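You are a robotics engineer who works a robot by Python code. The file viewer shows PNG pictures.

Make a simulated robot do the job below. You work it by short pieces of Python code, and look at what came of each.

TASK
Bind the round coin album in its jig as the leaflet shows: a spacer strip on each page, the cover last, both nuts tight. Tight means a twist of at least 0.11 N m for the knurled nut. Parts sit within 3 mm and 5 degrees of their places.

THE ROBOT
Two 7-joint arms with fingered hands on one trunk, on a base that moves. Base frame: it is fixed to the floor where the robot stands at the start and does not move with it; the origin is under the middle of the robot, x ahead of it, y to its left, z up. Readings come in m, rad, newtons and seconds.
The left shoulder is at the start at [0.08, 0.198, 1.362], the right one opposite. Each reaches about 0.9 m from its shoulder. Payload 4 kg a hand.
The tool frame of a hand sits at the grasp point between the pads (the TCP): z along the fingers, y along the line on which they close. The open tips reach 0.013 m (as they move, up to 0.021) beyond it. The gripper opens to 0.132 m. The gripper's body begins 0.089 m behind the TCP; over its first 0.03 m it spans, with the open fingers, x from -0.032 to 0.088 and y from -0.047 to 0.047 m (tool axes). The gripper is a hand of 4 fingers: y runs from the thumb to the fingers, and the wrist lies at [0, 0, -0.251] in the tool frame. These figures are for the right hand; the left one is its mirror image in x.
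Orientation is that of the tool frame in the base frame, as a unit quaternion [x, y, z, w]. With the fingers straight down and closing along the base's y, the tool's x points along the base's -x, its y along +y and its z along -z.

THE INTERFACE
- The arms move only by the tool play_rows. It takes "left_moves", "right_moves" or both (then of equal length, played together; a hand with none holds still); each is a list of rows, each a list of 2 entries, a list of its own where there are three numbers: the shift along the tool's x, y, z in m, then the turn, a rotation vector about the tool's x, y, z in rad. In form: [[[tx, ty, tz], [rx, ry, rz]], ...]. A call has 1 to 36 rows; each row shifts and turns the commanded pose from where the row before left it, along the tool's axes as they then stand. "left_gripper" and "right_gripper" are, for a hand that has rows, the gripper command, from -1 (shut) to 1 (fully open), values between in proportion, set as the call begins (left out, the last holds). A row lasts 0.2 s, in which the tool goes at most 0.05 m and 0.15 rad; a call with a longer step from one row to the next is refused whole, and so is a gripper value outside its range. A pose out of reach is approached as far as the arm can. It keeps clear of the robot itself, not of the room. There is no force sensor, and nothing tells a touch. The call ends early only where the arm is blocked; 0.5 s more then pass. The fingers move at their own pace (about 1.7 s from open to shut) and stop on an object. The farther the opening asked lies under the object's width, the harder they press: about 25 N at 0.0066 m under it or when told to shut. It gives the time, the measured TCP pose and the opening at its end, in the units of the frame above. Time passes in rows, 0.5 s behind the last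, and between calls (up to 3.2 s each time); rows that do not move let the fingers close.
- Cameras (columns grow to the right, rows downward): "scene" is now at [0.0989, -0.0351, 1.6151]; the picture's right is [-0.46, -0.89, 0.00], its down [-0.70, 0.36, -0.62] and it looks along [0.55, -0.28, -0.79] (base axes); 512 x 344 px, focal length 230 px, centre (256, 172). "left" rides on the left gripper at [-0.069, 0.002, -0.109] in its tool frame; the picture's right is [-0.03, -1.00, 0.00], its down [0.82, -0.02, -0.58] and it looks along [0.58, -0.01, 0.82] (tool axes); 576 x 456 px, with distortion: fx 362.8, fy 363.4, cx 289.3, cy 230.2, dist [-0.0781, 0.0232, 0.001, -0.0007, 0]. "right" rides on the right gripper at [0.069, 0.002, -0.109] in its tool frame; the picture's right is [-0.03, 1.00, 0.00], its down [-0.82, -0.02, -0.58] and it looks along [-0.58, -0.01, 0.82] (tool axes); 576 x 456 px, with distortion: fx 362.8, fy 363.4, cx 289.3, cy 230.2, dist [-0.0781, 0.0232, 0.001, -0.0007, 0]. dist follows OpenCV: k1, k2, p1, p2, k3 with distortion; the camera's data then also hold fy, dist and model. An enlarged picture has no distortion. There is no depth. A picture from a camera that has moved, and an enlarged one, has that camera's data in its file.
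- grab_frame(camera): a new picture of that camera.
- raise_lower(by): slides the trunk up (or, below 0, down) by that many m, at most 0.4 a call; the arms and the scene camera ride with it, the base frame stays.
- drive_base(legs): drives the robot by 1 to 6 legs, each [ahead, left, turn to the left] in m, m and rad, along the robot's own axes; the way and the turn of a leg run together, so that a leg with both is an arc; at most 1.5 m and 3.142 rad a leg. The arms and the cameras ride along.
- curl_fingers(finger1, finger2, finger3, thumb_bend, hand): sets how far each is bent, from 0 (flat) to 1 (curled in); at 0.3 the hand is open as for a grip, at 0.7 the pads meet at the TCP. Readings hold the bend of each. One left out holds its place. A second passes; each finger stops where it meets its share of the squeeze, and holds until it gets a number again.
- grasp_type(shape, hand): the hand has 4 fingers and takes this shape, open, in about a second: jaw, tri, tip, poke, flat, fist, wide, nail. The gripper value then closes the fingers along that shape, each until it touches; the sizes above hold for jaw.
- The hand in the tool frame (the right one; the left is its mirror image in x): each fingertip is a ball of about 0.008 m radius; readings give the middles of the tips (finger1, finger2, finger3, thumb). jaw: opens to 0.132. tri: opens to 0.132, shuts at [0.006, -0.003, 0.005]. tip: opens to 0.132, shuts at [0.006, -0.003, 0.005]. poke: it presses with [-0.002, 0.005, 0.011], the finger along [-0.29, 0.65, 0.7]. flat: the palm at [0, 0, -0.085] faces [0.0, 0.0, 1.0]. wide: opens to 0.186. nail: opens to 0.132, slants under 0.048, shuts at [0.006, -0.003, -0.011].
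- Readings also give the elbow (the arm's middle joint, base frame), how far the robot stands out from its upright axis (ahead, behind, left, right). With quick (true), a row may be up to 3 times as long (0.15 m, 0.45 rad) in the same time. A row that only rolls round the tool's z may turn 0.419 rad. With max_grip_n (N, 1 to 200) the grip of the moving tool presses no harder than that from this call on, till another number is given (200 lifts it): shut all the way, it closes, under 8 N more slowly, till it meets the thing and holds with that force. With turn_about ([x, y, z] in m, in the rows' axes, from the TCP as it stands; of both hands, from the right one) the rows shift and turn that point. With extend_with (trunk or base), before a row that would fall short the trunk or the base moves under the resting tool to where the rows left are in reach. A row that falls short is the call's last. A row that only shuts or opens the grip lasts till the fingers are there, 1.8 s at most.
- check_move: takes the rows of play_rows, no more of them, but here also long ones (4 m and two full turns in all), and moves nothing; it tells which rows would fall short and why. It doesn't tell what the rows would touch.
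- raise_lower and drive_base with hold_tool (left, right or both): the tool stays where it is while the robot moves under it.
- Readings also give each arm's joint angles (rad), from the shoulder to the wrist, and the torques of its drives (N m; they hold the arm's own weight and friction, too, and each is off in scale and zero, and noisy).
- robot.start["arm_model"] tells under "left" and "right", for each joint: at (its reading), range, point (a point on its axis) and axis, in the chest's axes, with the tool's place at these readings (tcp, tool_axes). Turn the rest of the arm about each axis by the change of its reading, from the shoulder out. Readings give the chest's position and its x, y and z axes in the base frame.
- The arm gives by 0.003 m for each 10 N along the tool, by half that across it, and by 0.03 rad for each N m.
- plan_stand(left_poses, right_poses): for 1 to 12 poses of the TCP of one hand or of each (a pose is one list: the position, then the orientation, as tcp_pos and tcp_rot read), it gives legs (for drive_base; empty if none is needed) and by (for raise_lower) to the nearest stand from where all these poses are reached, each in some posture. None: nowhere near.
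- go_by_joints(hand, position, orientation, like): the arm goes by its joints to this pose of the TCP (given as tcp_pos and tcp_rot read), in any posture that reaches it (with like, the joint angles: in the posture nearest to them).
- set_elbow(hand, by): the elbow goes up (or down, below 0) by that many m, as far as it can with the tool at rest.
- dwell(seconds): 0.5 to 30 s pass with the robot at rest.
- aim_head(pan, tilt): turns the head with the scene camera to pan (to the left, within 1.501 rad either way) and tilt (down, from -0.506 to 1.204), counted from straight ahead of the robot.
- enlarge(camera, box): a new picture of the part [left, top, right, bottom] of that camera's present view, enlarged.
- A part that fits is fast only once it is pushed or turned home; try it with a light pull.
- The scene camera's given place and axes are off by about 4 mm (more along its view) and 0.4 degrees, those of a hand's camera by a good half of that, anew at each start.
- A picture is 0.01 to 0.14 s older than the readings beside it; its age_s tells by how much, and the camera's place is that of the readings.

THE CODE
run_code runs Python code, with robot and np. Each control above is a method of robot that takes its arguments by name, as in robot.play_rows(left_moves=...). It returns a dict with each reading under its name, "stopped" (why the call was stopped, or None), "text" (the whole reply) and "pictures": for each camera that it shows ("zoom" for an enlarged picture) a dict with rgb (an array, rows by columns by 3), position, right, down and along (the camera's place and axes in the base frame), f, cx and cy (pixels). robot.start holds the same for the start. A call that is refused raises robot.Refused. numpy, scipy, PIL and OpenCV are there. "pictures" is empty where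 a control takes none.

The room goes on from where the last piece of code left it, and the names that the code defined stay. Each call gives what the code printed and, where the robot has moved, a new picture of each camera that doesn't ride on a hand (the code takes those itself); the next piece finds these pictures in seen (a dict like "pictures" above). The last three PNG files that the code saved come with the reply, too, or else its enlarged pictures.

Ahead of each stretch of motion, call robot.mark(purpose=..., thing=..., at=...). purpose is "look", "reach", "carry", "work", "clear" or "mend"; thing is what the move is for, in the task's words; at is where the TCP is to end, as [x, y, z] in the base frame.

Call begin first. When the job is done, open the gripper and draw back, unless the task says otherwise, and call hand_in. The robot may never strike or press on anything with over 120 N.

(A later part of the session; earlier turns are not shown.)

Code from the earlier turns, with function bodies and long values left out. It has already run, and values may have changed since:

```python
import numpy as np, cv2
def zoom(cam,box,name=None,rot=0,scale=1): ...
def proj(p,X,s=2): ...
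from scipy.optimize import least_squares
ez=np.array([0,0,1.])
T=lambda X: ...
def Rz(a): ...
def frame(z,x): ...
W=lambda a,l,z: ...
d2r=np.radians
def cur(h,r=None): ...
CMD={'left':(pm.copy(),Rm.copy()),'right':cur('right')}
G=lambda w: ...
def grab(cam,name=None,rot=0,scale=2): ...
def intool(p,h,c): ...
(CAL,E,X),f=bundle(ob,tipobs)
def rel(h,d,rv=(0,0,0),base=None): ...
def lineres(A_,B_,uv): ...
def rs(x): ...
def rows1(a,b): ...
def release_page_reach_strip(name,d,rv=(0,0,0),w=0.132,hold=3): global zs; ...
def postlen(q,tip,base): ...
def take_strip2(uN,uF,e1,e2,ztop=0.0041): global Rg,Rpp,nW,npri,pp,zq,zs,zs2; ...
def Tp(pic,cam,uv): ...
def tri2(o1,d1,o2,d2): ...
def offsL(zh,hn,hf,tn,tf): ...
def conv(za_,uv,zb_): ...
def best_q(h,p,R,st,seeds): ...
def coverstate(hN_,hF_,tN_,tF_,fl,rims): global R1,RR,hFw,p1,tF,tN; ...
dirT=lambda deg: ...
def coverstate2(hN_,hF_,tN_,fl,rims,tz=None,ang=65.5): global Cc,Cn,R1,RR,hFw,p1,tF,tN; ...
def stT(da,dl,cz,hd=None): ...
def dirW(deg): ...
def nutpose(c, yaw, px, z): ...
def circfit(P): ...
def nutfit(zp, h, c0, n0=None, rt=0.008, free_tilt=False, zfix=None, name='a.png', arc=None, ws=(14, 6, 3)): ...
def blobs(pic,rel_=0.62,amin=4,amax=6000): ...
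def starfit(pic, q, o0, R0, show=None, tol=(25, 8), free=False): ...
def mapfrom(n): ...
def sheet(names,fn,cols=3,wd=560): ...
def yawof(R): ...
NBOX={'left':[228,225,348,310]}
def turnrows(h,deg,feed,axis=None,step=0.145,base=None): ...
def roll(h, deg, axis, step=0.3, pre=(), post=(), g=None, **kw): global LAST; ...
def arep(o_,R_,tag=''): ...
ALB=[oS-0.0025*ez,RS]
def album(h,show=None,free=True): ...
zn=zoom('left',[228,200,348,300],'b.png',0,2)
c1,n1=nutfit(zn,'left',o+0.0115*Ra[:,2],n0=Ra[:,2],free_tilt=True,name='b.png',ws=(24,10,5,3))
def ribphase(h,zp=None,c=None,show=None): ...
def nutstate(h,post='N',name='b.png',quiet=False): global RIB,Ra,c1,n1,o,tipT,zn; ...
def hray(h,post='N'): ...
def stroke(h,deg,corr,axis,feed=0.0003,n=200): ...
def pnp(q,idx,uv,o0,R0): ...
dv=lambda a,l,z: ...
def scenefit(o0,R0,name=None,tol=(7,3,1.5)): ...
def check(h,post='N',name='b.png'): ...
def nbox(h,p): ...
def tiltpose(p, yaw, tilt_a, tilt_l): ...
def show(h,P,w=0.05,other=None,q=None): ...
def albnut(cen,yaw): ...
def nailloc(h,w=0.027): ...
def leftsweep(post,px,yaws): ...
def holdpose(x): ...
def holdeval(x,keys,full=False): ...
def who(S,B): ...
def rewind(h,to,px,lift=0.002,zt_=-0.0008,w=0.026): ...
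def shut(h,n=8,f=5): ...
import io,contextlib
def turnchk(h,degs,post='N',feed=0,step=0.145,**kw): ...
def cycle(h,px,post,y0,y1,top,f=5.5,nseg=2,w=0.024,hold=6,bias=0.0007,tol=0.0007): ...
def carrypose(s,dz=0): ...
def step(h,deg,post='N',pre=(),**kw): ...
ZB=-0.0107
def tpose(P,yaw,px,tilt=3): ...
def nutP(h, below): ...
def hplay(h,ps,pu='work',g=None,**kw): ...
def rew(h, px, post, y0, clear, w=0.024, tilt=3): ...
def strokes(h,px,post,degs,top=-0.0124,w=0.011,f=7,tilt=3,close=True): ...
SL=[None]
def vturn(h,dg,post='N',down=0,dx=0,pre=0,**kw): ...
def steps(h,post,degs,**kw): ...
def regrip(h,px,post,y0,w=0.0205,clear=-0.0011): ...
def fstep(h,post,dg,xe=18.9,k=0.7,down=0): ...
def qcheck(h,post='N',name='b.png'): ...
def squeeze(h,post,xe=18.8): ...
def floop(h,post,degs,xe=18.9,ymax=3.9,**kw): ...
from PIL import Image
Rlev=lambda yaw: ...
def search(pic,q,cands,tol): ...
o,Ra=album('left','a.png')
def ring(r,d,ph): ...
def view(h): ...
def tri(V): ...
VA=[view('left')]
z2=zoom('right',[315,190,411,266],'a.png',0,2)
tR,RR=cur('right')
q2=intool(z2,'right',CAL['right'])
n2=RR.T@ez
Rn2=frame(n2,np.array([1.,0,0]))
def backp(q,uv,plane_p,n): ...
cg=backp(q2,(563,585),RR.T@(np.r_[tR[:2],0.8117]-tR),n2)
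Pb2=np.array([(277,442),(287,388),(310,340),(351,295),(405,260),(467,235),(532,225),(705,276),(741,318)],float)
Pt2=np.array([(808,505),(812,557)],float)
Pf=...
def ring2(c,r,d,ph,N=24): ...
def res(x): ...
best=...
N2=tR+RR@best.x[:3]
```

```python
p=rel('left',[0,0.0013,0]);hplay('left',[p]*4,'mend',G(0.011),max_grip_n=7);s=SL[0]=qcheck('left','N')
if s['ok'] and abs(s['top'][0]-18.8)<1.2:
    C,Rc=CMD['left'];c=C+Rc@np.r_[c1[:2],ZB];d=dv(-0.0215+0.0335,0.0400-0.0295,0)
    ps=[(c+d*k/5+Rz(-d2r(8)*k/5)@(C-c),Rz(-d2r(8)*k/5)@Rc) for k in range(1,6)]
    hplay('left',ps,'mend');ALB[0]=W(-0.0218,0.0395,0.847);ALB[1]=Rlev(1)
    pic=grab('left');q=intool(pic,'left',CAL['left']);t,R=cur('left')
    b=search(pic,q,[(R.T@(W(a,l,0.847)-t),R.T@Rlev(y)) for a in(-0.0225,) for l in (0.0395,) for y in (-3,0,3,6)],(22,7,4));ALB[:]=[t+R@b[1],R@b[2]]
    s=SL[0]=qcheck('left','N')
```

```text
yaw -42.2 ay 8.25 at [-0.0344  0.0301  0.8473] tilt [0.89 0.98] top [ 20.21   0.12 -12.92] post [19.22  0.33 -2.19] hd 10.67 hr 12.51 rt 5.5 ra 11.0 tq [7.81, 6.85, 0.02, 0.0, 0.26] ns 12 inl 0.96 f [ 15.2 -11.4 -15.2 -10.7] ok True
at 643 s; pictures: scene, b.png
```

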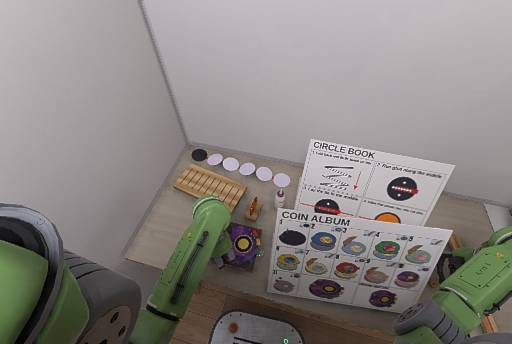

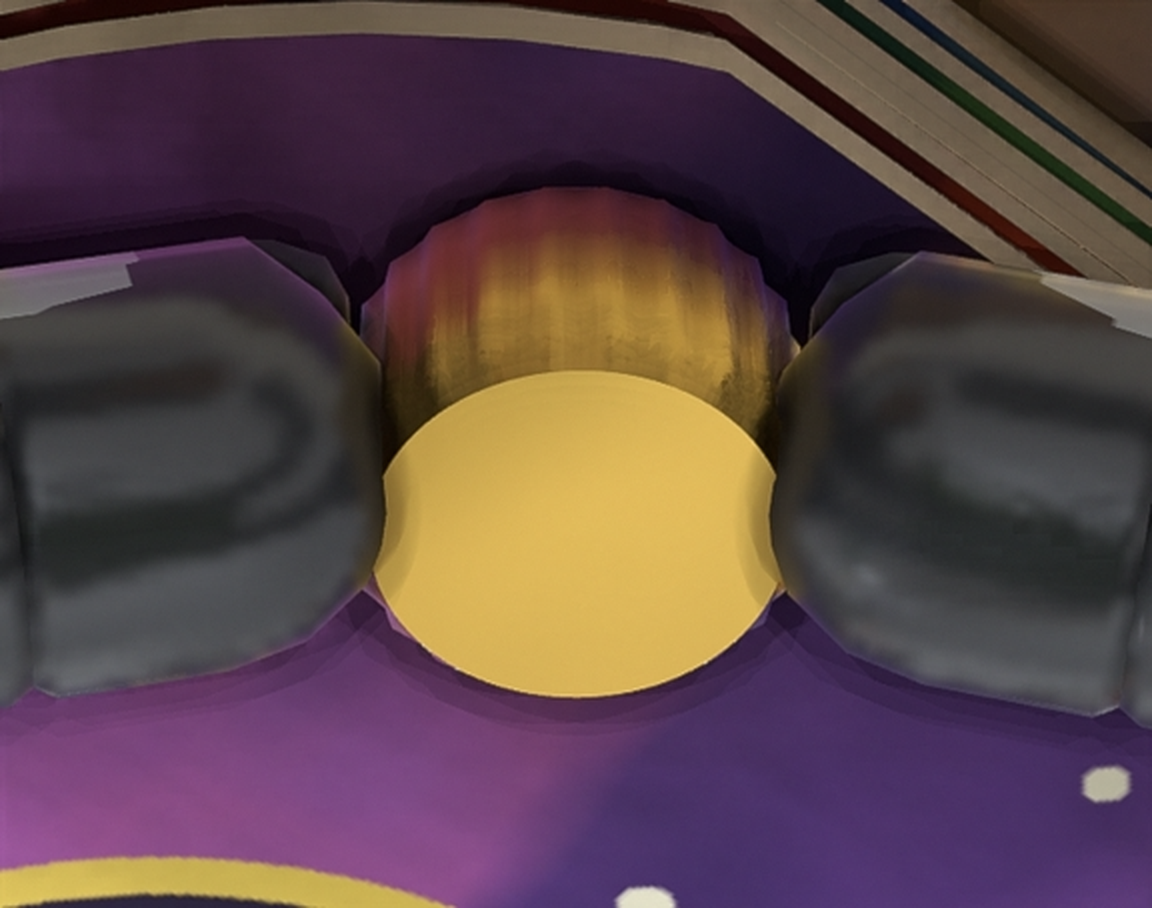

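```python
C,Rc=CMD['left'];c=C+Rc@np.r_[c1[:2],ZB];d=dv(-0.0215+0.0340,0.0400-0.0298,0.0003)+0.0006*Rc[:,0]
ps=[(c+d*k/5+Rz(-d2r(8)*k/5)@(C-c),Rz(-d2r(8)*k/5)@Rc) for k in range(1,6)]
hplay('left',ps,'mend')
pic=grab('left');q=intool(pic,'left',CAL['left']);t,R=cur('left')
b=search(pic,q,[(R.T@(W(a,l,0.847)-t),R.T@Rlev(y)) for a in(-0.0225,) for l in (0.0395,) for y in (-3,0,3,6)],(22,7,4));ALB[:]=[t+R@b[1],R@b[2]]
s=SL[0]=qcheck('left','N');zoom('scene',[205,215,275,275],'s.png',0,2)
```

```text
yaw -50.4 ay -0.58 at [-0.0189  0.0378  0.8471] tilt [-0.35  0.39] top [ 20.5    0.24 -13.04] post [19.62  0.22 -2.35] hd 10.62 hr 12.57 rt 7.4 ra 12.3 tq [7.6, 6.98, -0.38, -0.05, 0.21] ns 12 inl 0.96 f [ 15.2 -11.4 -12.8 -12.9] ok True
at 645 s; pictures: scene, b.png, s.png
```

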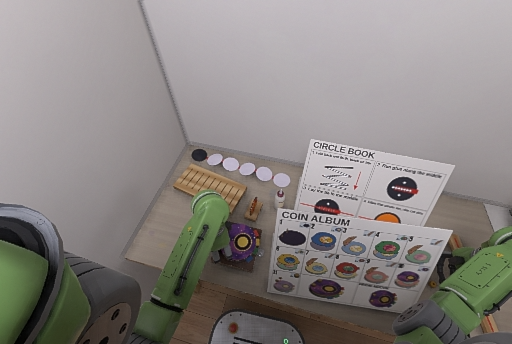

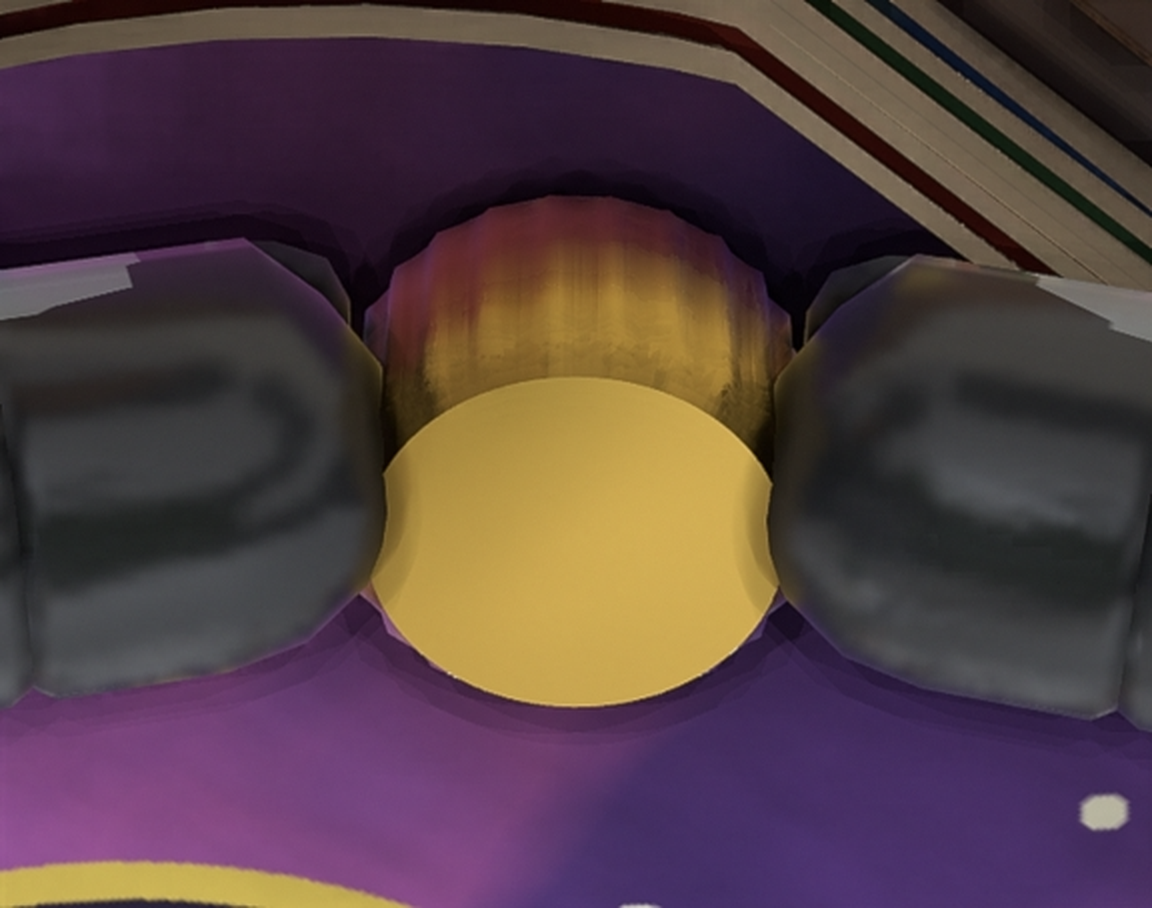

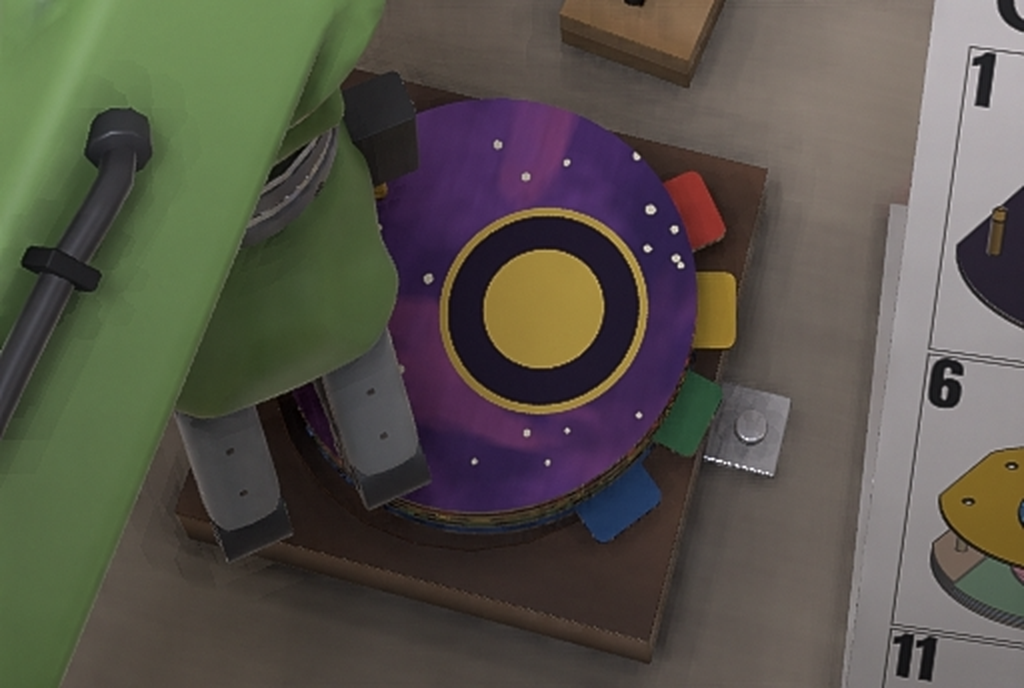

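```python
scenefit(W(-0.0215,0.038,0.8535),Rlev(-0.6))
C,Rc=CMD['left'];d=dv(-0.0030,0.0024,0)
hplay('left',[(C+d*0.5,Rc),(C+d,Rc),(C+d-0.0008*ez,Rc)],'mend')
ALB[0]=ALB[0]+d;s=SL[0]=qcheck('left','N');scenefit(W(-0.024,0.040,0.8535),Rlev(-0.6));zoom('scene',[205,215,275,275],'s.png',0,2)
```

```text
stars 10 rms 0.09 corr mm [ 0.2 -0.4  1.1] deg [ 0.16 -0.26  0.26]
scene near post base [-0.0211  0.0377  0.8546] centre [ 0.0006 -0.0024  0.8546] yaw -0.34 n (a,l) deg [-0.26 -0.16]
yaw -50.3 ay -0.67 at [-0.0221  0.0418  0.8477] tilt [-0.7  -0.25] top [ 20.58   0.24 -13.14] post [19.66  0.06 -2.45] hd 10.62 hr 12.51 rt 8.4 ra 13.1 tq [7.44, 6.9, -0.14, -0.18, 0.19] ns 12 inl 0.94 f [ 15.2 -11.4 -12.8 -12.9] ok True
stars 10 rms 0.12 corr mm [0.3 1.  0.8] deg [ 0.43 -0.54 -0.05]
scene near post base [-0.024   0.041   0.8543] centre [-0.0024  0.0008  0.8542] yaw -0.65 n (a,l) deg [-0.54 -0.43]
at 646 s; pictures: scene, b.png, s.png
```

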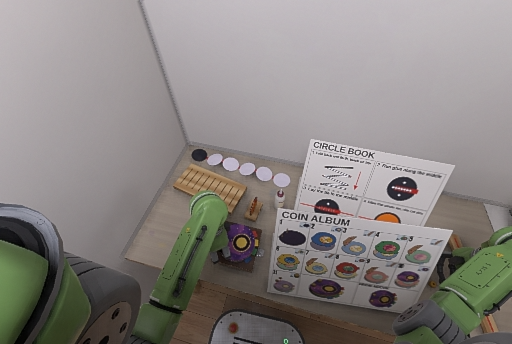

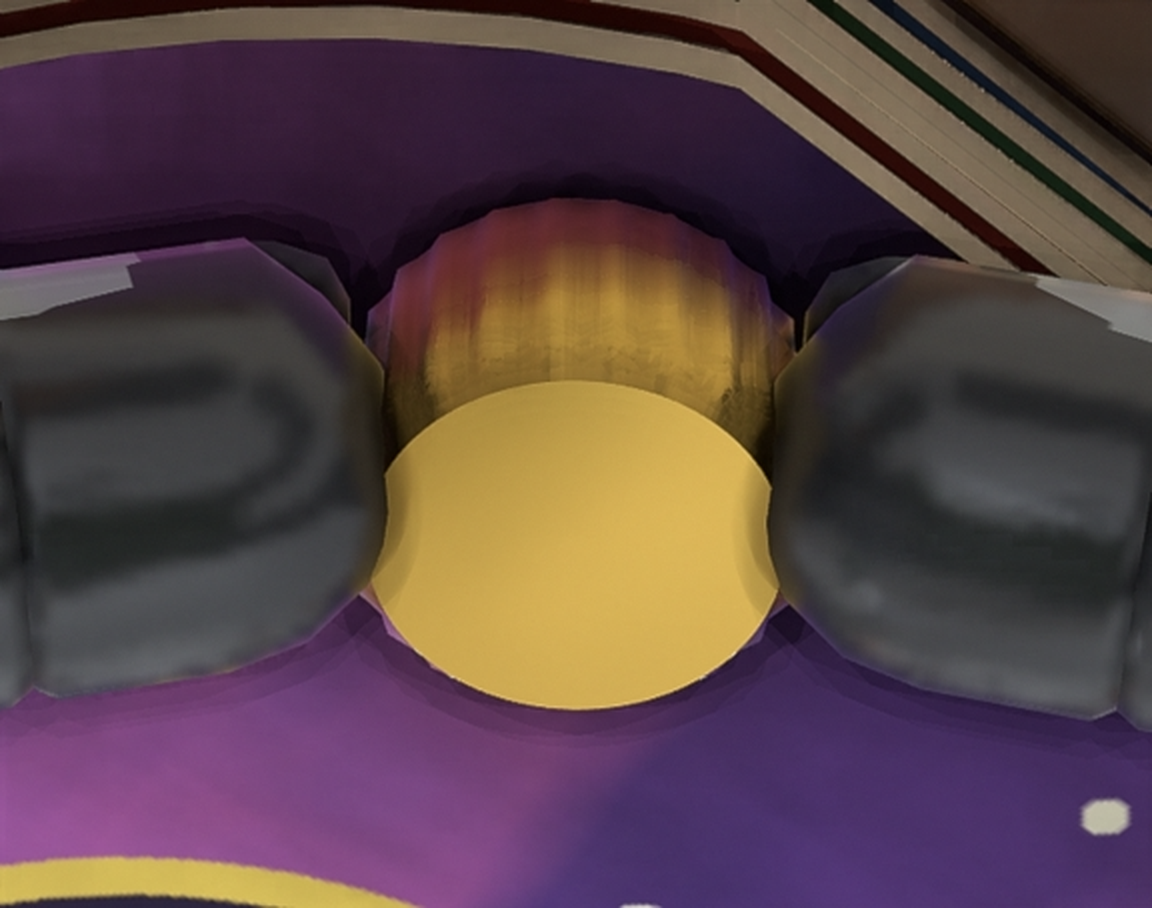

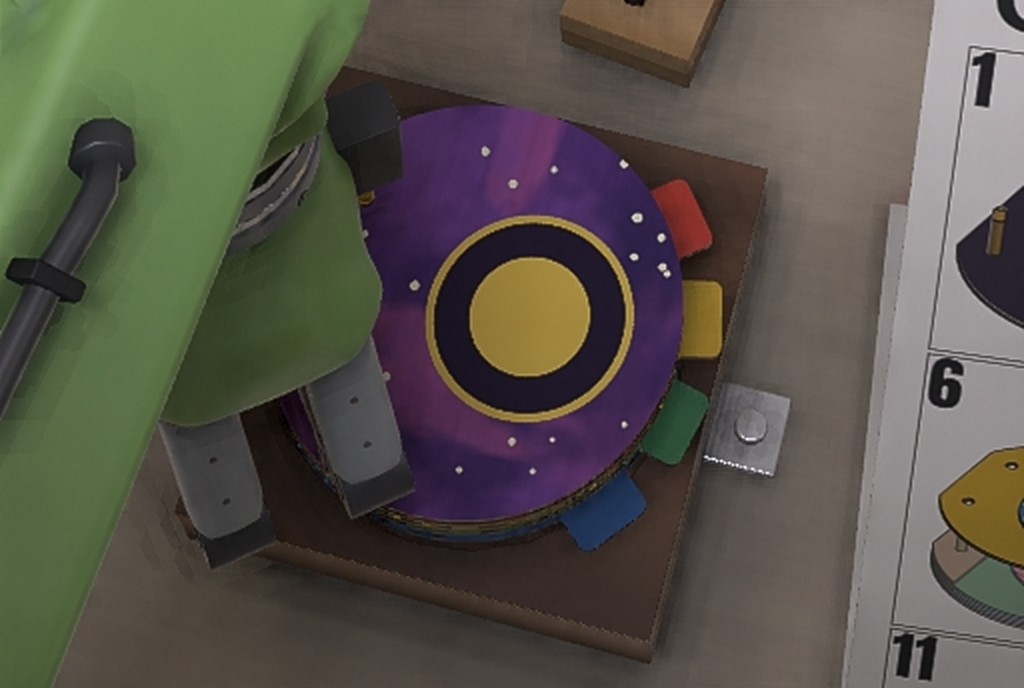

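```python
C,Rc=CMD['left'];d=dv(-0.0012,-0.0012,0)
hplay('left',[(C+d,Rc),(C+d-0.0012*ez,Rc)],'mend')
ALB[0]=ALB[0]+d;s=SL[0]=qcheck('left','N');scenefit(W(-0.025,0.040,0.8535),Rlev(-0.6));zoom('scene',[205,215,275,275],'s.png',0,2)
```

```text
yaw -50.3 ay 0.37 at [-0.0234  0.039   0.8467] tilt [ 0.22 -0.17] top [ 20.72   0.21 -13.23] post [19.66  0.26 -2.53] hd 10.63 hr 12.54 rt 6.2 ra 11.9 tq [7.37, 6.44, -0.13, 0.0, 0.18] ns 12 inl 0.95 f [ 15.2 -11.4 -12.8 -12.9] ok True
stars 10 rms 0.11 corr mm [-0.5  0.4 -0.9] deg [0.34 0.05 0.86]
scene near post base [-0.0256  0.0402  0.8526] centre [-0.0034  0.0003  0.8523] yaw 0.26 n (a,l) deg [ 0.05 -0.34]
at 646 s; pictures: scene, b.png, s.png
```

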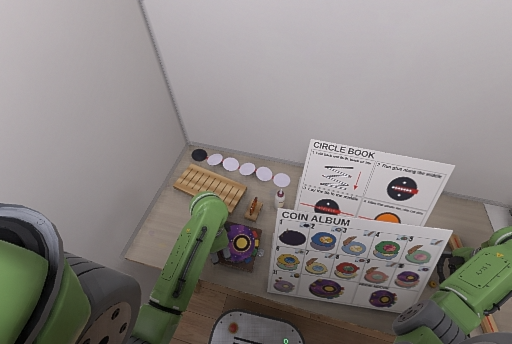

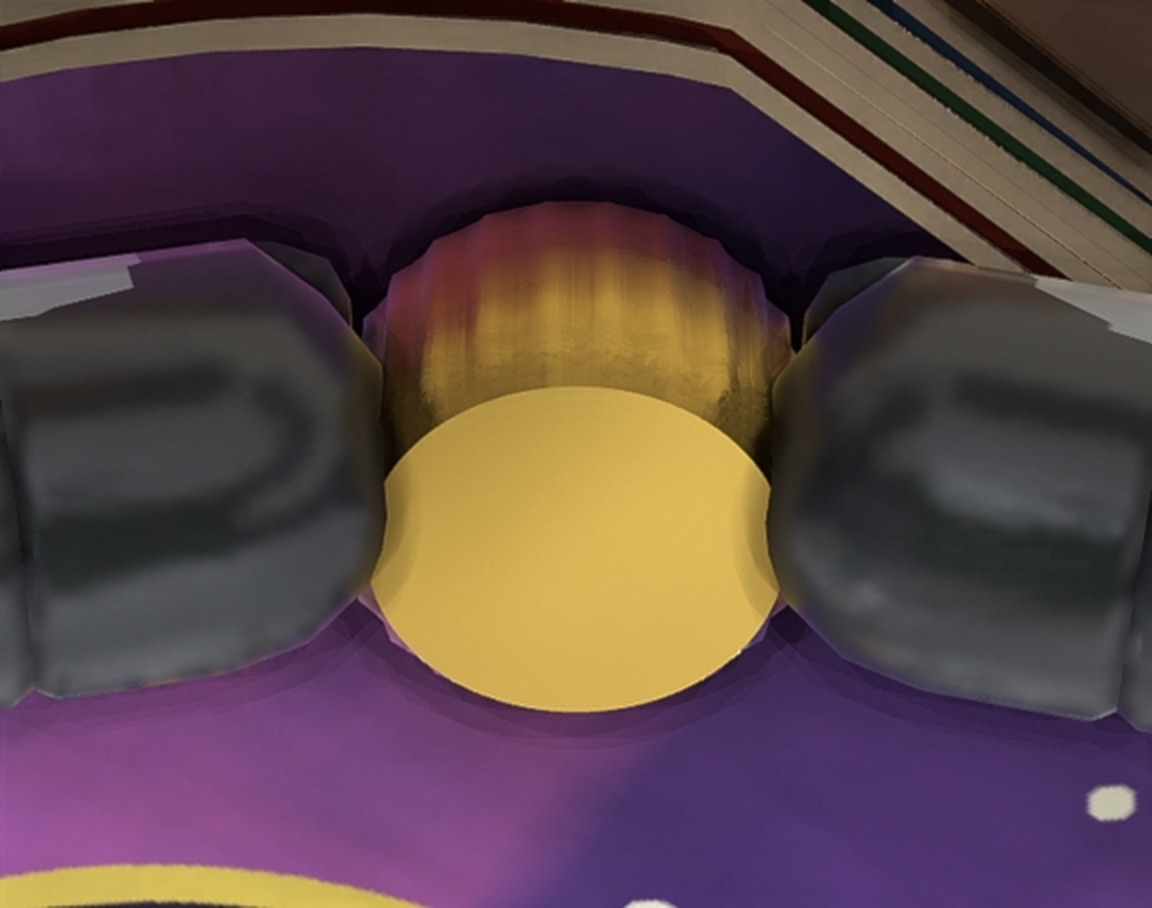

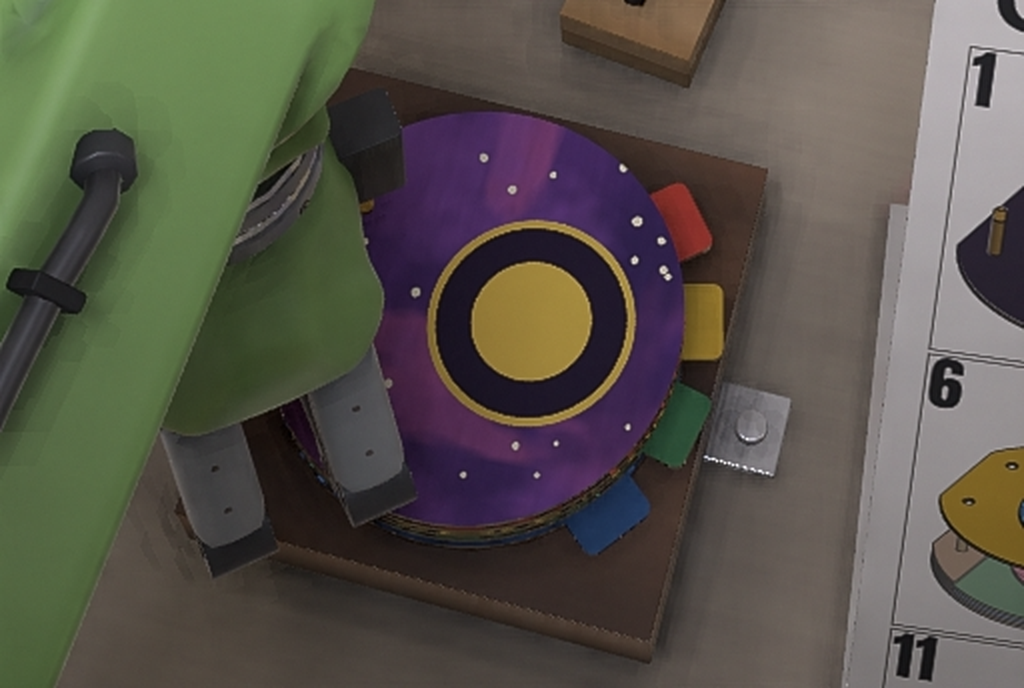

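```python
s=regrip('left',0.0189,'N',50,clear=-0.0013)
```

```text
yaw 49.7 ay 0.92 at [-0.0241  0.0403  0.8472] tilt [-0.23  0.19] top [ 20.28   0.27 -11.51] post [20.12 -0.16 -1.23] hd 10.26 hr 11.18 rt 1.0 ra 12.1 tq [7.9, 6.71, 0.18, 0.0, 0.13] ns 13 inl 1.0 f [ 17.4 -11.  -17.9 -10.7] ok True
yaw 49.6 ay 0.62 at [-0.0218  0.0408  0.8467] tilt [-0.08  0.14] top [ 19.63   0.17 -11.74] post [19.5  -0.29 -1.45] hd 10.26 hr 11.17 rt 1.3 ra 12.2 tq [7.54, 6.0, 0.14, -0.08, 0.17] ns 13 inl 0.99 f [ 17.4 -11.  -17.9 -10.7] ok True
yaw 49.5 ay 0.37 at [-0.0223  0.0408  0.8468] tilt [-0.02  0.01] top [ 19.37  -0.   -11.65] post [19.28 -0.52 -1.39] hd 10.24 hr 11.08 rt 1.1 ra 11.9 tq [6.56, 5.69, 0.11, -0.06, 0.15] ns 12 inl 0.98 f [ 14.4  -9.8 -14.7 -10.2] ok True
at 651 s; pictures: scene, b.png
```

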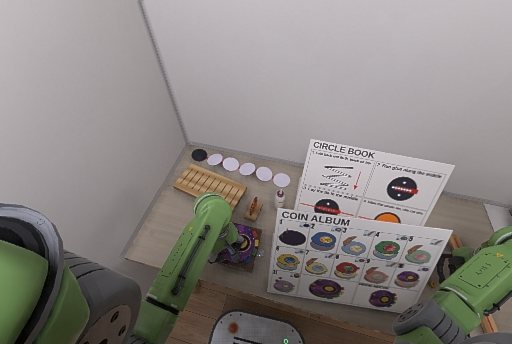

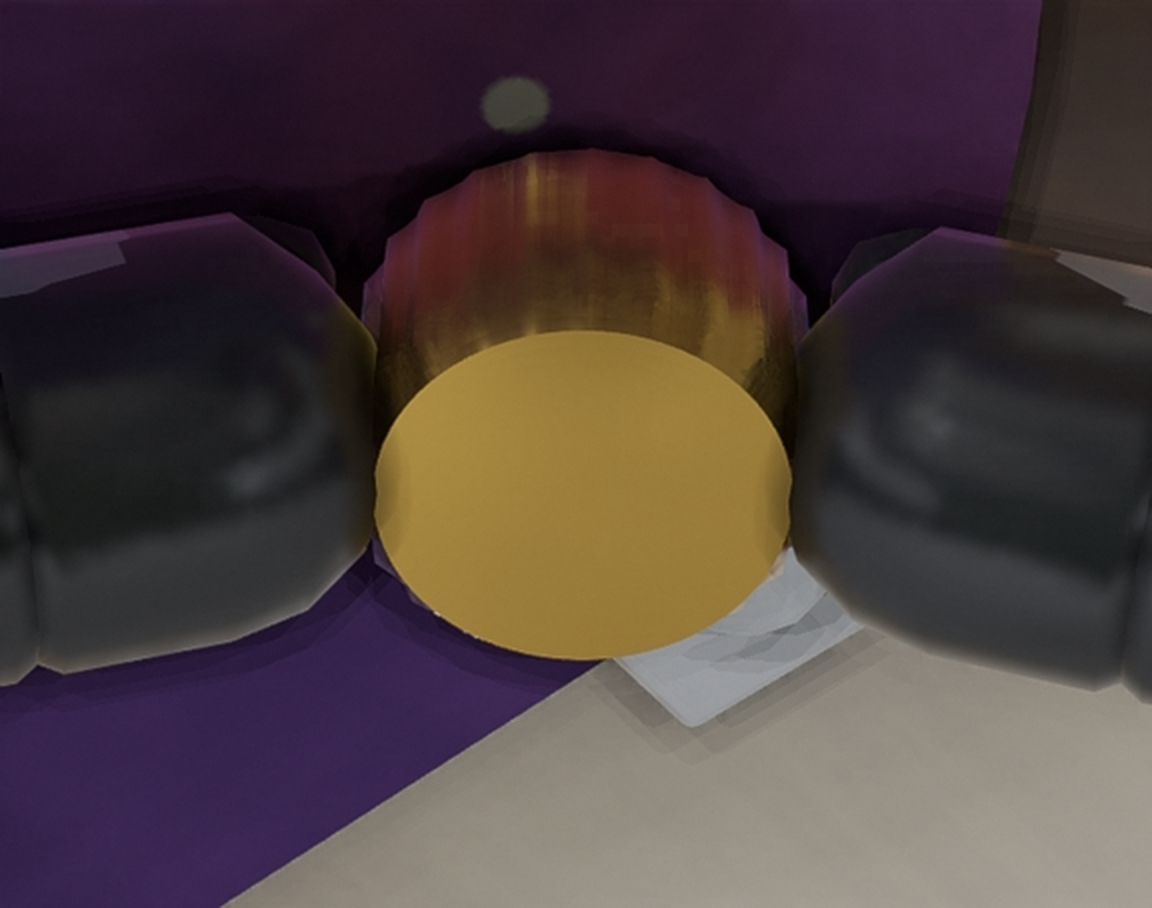

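```python
s0=SL[0];s=vturn('left',6,'N',down=0.0006,dx=0.0002,pre=1,g=G(0.0065),max_grip_n=12);print('adv',round((s['ra']-s0['ra']+3.5)%15-3.5,1))
if s['ok'] and abs(s['top'][0]-19)<1.6: floop('left','N',[6,6,10,10],k=0.35,ymax=4.6)
```

```text
yaw 43.5 ay 0.58 at [-0.0224  0.0405  0.8481] tilt [0.07 0.36] top [ 18.42  -0.27 -12.53] post [18.68 -0.61 -2.14] hd 10.39 hr 10.66 rt 9.2 ra 11.3 tq [7.22, 6.05, 0.34, 0.09, 0.18] ns 12 inl 0.93 f [ 13.3  -9.7 -14.1  -9.6] ok True
adv -0.6
yaw 37.7 ay 1.37 at [-0.0241  0.0392  0.8476] tilt [-0.01  0.62] top [ 16.98  -0.4  -12.58] post [17.12 -0.65 -1.69] hd 10.88 hr 11.27 rt 4.0 ra 12.7 tq [7.09, 5.64, 0.34, -0.21, 0.25] ns 11 inl 0.91 f [ 13.3  -9.7 -14.1  -9.6] ok True
   dx -0.17 nut advanced 1.4 album -0.8 slip 5.2 of 6
yaw 31.7 ay 1.65 at [-0.0246  0.0404  0.846 ] tilt [0.08 0.24] top [ 16.97  -0.05 -12.25] post [16.64 -0.54 -1.82] hd 10.41 hr 11.44 rt 5.0 ra 4.9 tq [6.57, 5.42, 0.47, 0.04, 0.22] ns 10 inl 0.88 f [ 14.4  -9.6 -14.1  -9.6] ok True
   dx -0.67 nut advanced 7.2 album -0.3 slip -1.0 of 6
yaw 21.9 ay 1.26 at [-0.0249  0.0399  0.8454] tilt [0.29 0.11] top [ 18.54  -0.31 -12.73] post [17.96 -0.6  -2.08] hd 10.62 hr 11.9 rt 3.1 ra 12.5 tq [7.17, 5.83, 0.03, -0.05, 0.12] ns 9 inl 0.88 f [ 14.4  -9.6 -14.1  -9.6] ok True
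   dx -0.68 nut advanced 7.6 album 0.4 slip 1.9 of 10
yaw 11.8 ay 0.06 at [-0.0247  0.0394  0.847 ] tilt [ 0.03 -0.25] top [ 19.35  -0.21 -12.34] post [18.44 -0.71 -1.93] hd 10.36 hr 12.04 rt 13.9 ra 2.2 tq [7.11, 6.14, 0.25, -0.1, 0.17] ns 9 inl 0.88 f [ 14.4  -9.6 -14.1  -9.6] ok True
   dx -0.13 nut advanced 4.7 album 1.2 slip 4.2 of 10
total 20.9
at 658 s; pictures: scene, b.png
```

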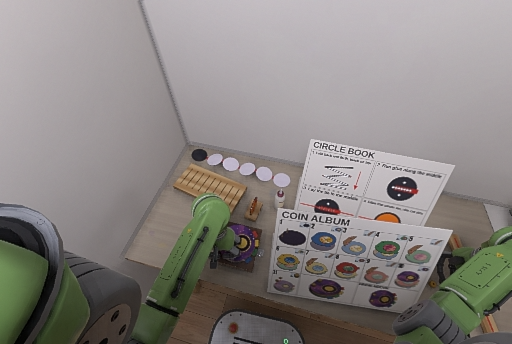

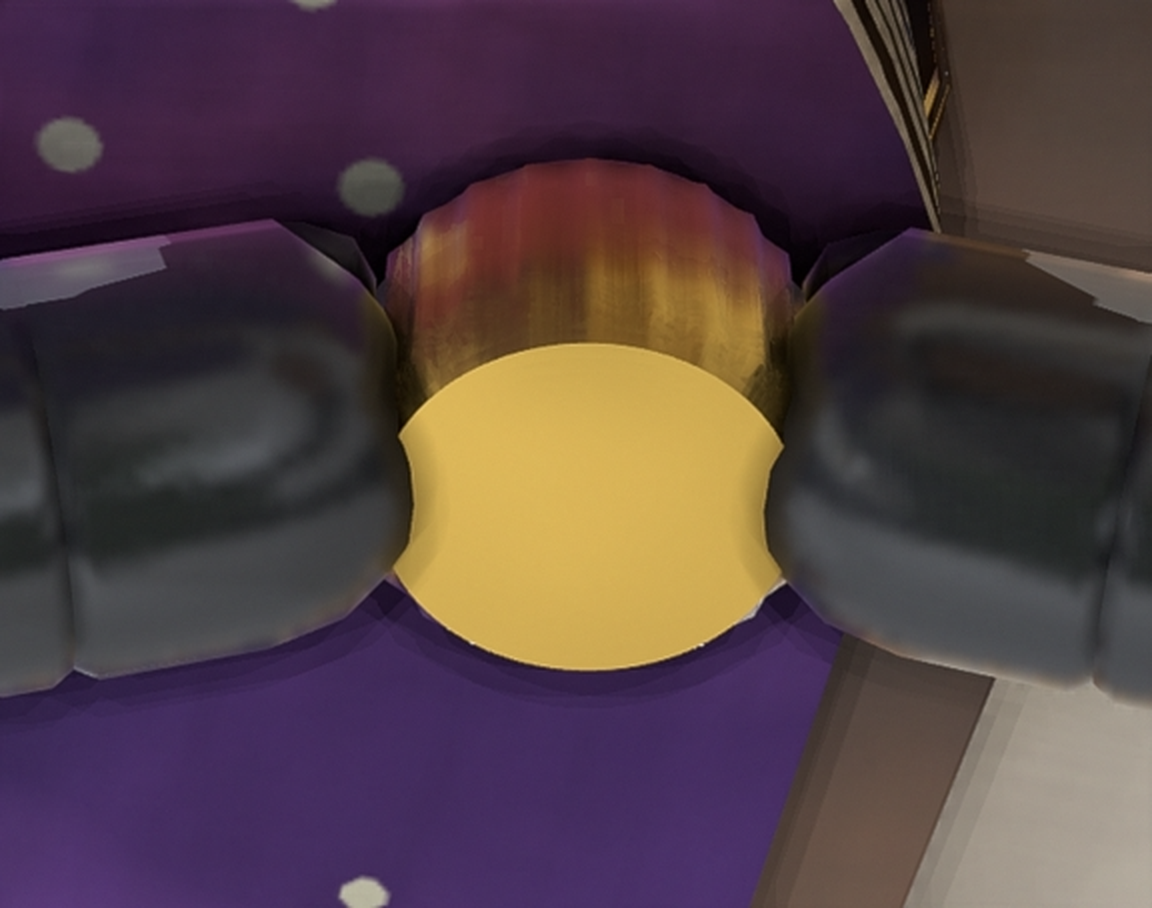

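```python
def farzoom(h,name='a.png'):
    pic=grab(h);q=intool(pic,h,CAL[h]);P=o+Ra@np.array([0.044,0,0.004]);u=proj(q,P,1)[0]
    return zoom(h,[int(u[0]-48),int(u[1]-38),int(u[0]+48),int(u[1]+38)],name,0,2)
zf=farzoom('left')
```

```text
at 658 s; pictures: a.png
```

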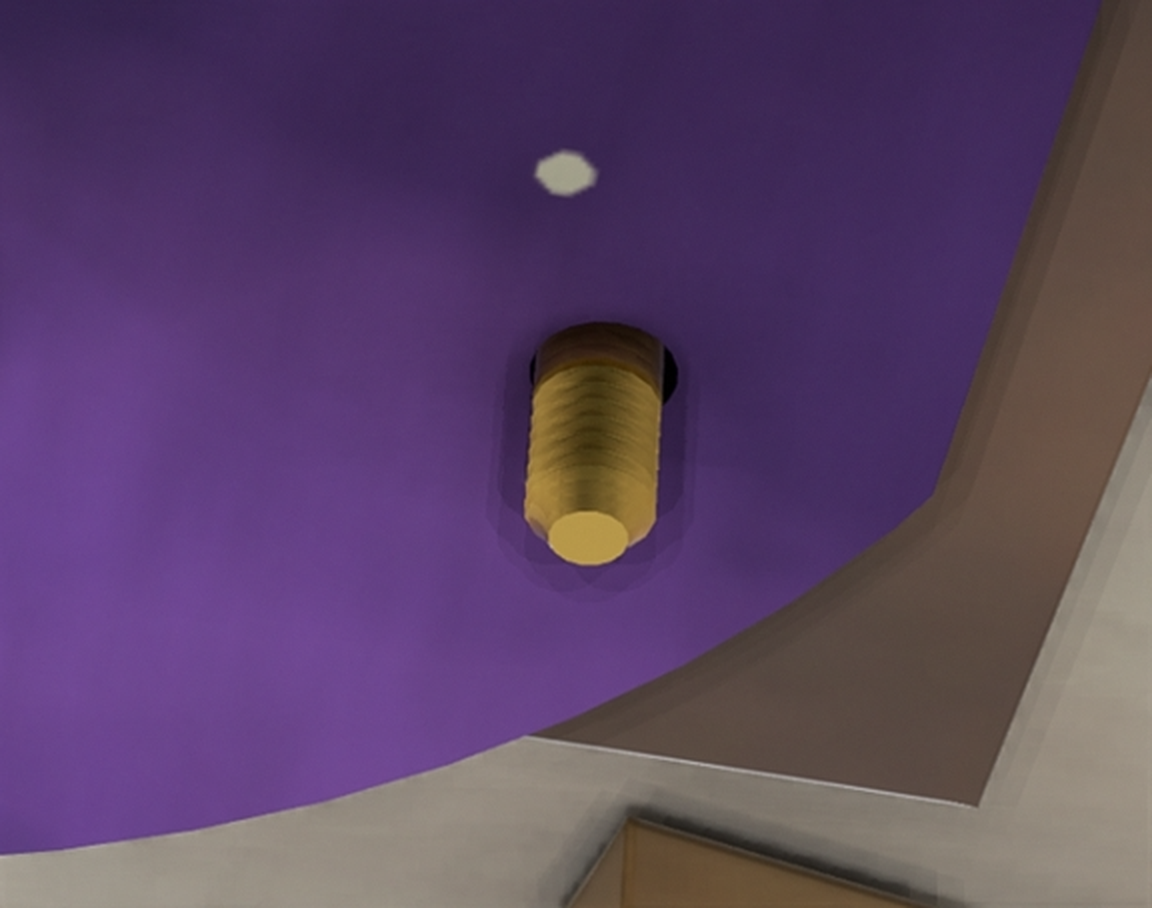

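```python
def rayA(q,uv):
    d=np.array(q['along'])+np.array(q['right'])*((uv[0]/2-q['cx'])/q['f'])+np.array(q['down'])*((uv[1]/2-q['cy'])/q['f']);d/=np.linalg.norm(d)
    return Ra.T@(np.array(q['position'])-o),Ra.T@d
qf=intool(zf,'left',CAL['left'])
p_,d_=rayA(qf,(604,372));print('hole centre',(p_+d_*(-p_[2]/d_[2]))*1e3)
p_,d_=rayA(qf,(588,538))
for H in (0.0068,0.008,0.009):print(H,(p_+d_*((H-p_[2])/d_[2]))*1e3)
pn,dn=view('left');print('nut',[(pn+dn*((H-pn[2])/dn[2]))*1e3 for H in (0.0112,0.0117)])
```

```text
hole centre [43.9275  0.4763  0.    ]
0.0068 [45.2905  0.5161  6.8   ]
0.008 [43.8694  0.2995  8.    ]
0.009 [42.6852  0.119   9.    ]
nut [array([ 0.7719, -0.2848, 11.2   ]), array([ 0.3727, -0.3751, 11.7   ])]
at 658 s; pictures: none, as the robot has not moved
```

```python
floop('left','N',[10,10,10,10],k=0.35,ymax=4.6)
```

```text
yaw 1.5 ay -2.03 at [-0.022   0.04    0.8461] tilt [0.32 0.49] top [ 22.1   -1.14 -12.5 ] post [21.28 -1.12 -1.81] hd 10.63 hr 12.22 rt 2.1 ra 13.6 tq [7.36, 5.91, 0.4, 0.08, 0.11] ns 8 inl 0.88 f [ 13.4  -9.7 -14.1  -9.6] ok True
   dx 0.16 nut advanced 11.4 album 2.1 slip -3.2 of 10
CHANGE
total 11.4
at 659 s; pictures: scene, b.png
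```

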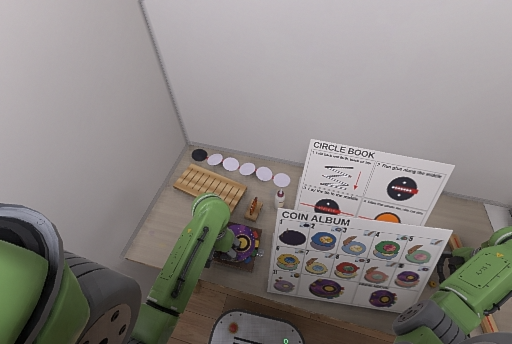

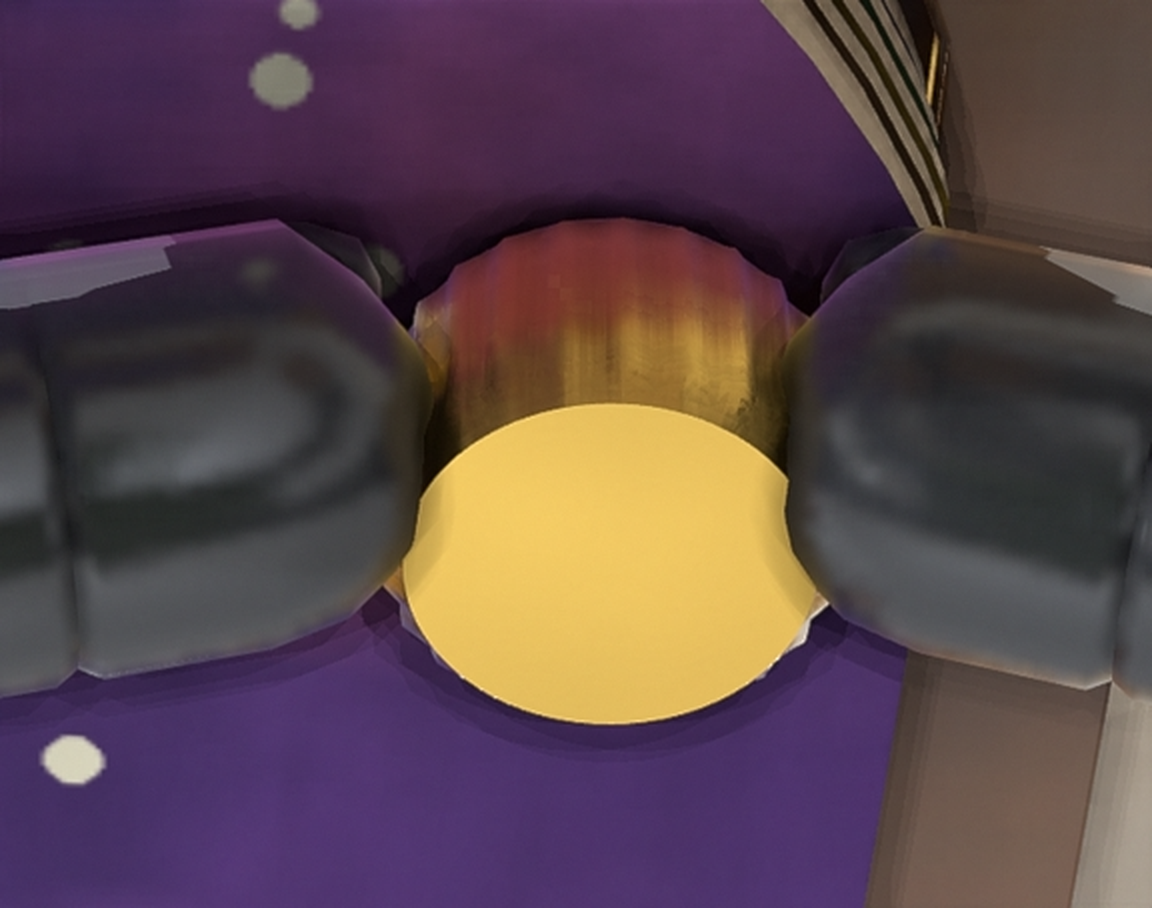

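```python
s=SL[0]=rew('left',0.0186,'N',20,-0.0013,w=0.0215)
def facetex(h,nav=4):
    zs=[zoom(h,NBOX[h]) for _ in range(nav)];q=intool(zs[0],h,CAL[h]);img=np.mean([np.asarray(z['rgb']).astype(np.float32) for z in zs],0)
    g=np.linspace(-0.008,0.008,400);Xg,Yg=np.meshgrid(g,g);P=c1+Xg.ravel()[:,None]*Ra[:,0]+Yg.ravel()[:,None]*Ra[:,1]
    uv=proj(q,P,1).astype(np.float32);V=cv2.remap(img,uv[:,0].reshape(400,400),uv[:,1].reshape(400,400),cv2.INTER_LINEAR).mean(2)
    m=(np.hypot(Xg,Yg)<0.0076).astype(np.float32);lo=cv2.GaussianBlur(V*m,(0,0),25)/np.maximum(cv2.GaussianBlur(m,(0,0),25),1e-3);return (cv2.GaussianBlur(V*m,(0,0),1.5)/np.maximum(cv2.GaussianBlur(m,(0,0),1.5),1e-3)-lo)*m
E0=facetex('left');print(E0.std());Image.fromarray(np.clip(128+E0/E0.std()*35,0,255).astype(np.uint8)).resize((800,800)).save('a.png')
```

```text
yaw 19.4 ay -3.43 at [-0.02    0.0416  0.8474] tilt [0.19 0.2 ] top [ 20.66  -1.85 -13.24] post [20.28 -2.16 -2.69] hd 10.52 hr 11.57 rt 1.7 ra 8.9 tq [7.47, 6.58, -0.05, -0.01, 0.21] ns 8 inl 0.97 f [ 18.9 -11.1 -18.8 -11.5] ok True
0.40887353
at 662 s; pictures: scene, b.png, a.png
```

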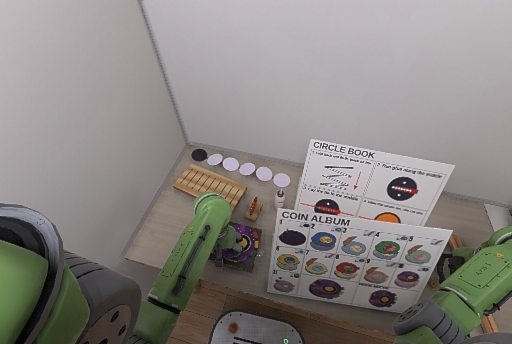

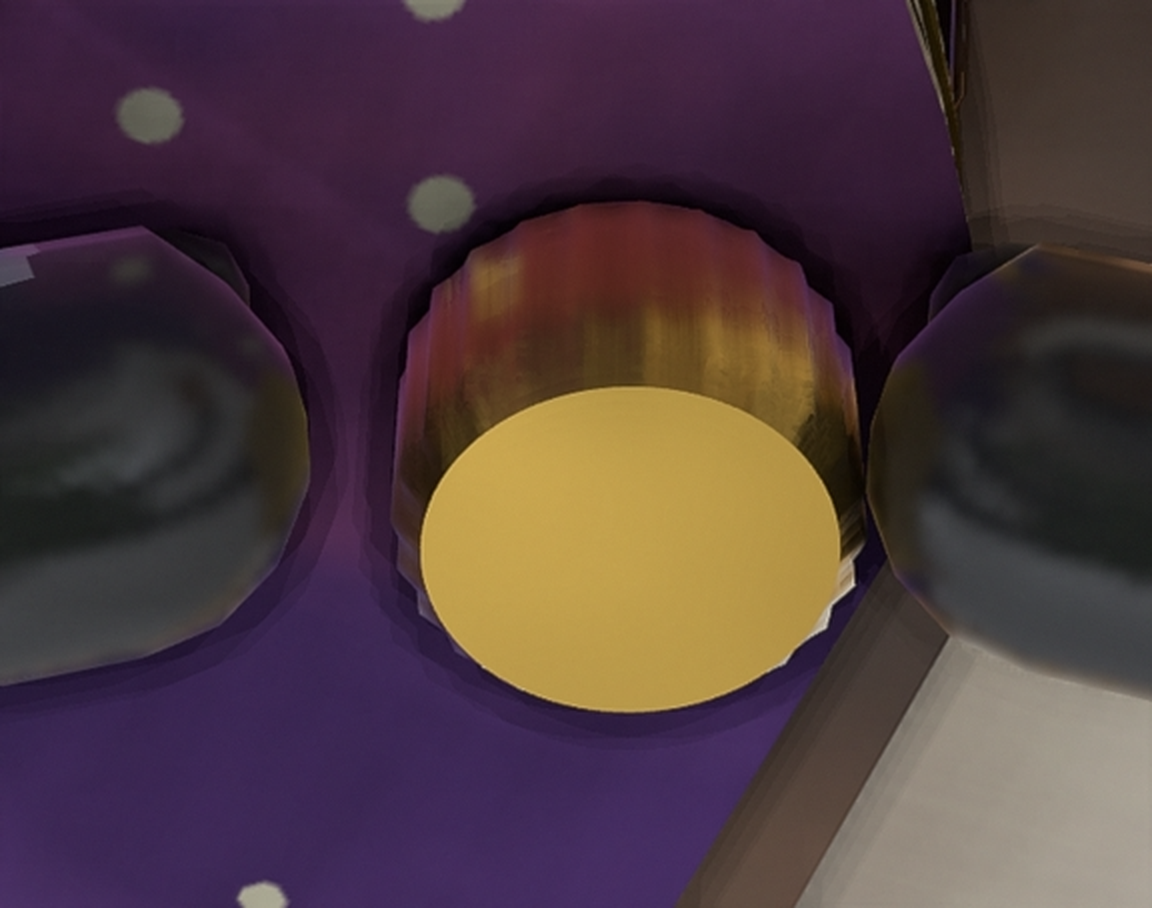

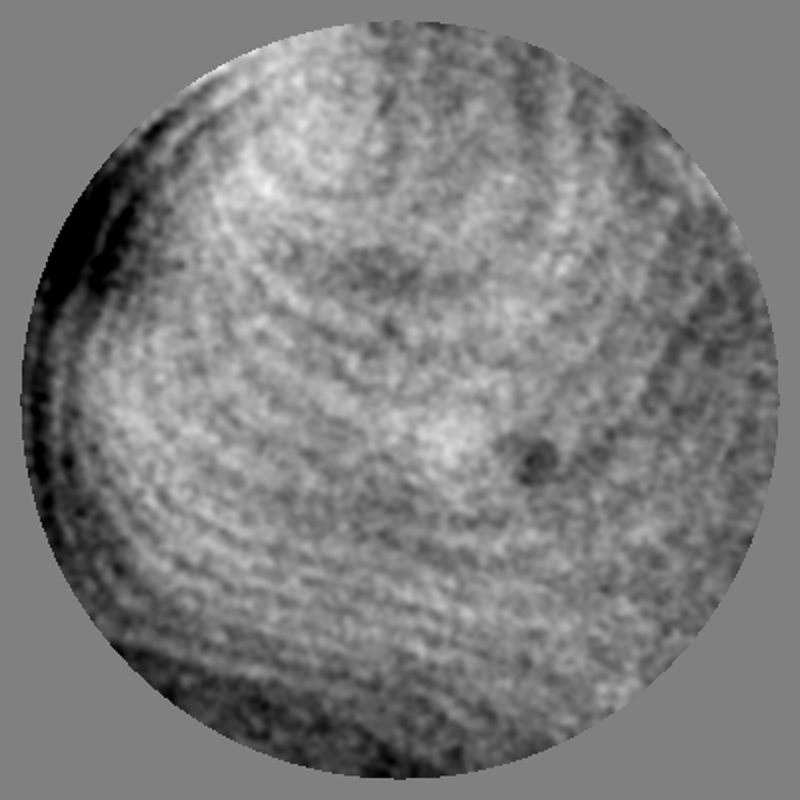

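```python
def centre(h,post,px,zc=-0.0016,n=3):
    s=SL[0]
    for k in range(n):
        e=np.array([(s['top'][0]*1e-3-px),s['top'][1]*1e-3+0.0003*np.sign(px),s['post'][2]*1e-3-zc])
        if abs(e[0])<0.0007 and abs(e[1])<0.0008 and abs(e[2])<0.0006:break
        hplay(h,[rel(h,list(np.where(np.abs(e)>0.0004,0.85*e,0)))],'reach');s=SL[0]=qcheck(h,post)
    return s
def lclose(h,post):
    hplay(h,[CMD[h]]*4,'reach',G(0.011),max_grip_n=7);s=SL[0]=qcheck(h,post);return s
centre('left','N',0.0189);lclose('left','N')
```

```text
yaw 19.2 ay -3.21 at [-0.0189  0.041   0.8457] tilt [ 0.16 -0.17] top [ 19.82  -0.87 -12.19] post [19.19 -1.1  -1.85] hd 10.29 hr 11.72 rt 1.7 ra 9.2 tq [7.49, 5.95, -0.01, -0.11, 0.22] ns 10 inl 0.97 f [ 18.9 -11.1 -18.8 -11.5] ok True
yaw 19.2 ay -3.24 at [-0.0211  0.0418  0.8468] tilt [ 0.14 -0.06] top [ 18.55   0.11 -12.1 ] post [18.03 -0.11 -1.69] hd 10.37 hr 11.7 rt 1.6 ra 9.1 tq [7.88, 6.33, 0.08, -0.26, 0.26] ns 10 inl 0.97 f [ 18.9 -11.1 -18.8 -11.5] ok True
yaw 19.2 ay -3.34 at [-0.0217  0.0417  0.8467] tilt [ 0.36 -0.21] top [ 18.25  -0.01 -11.66] post [17.7  -0.43 -1.28] hd 10.34 hr 11.67 rt 1.0 ra 8.4 tq [7.15, 5.92, 0.01, -0.16, 0.2] ns 10 inl 0.95 f [ 15.2 -10.6 -15.5 -10.4] ok True
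at 665 s; pictures: scene, b.png
```

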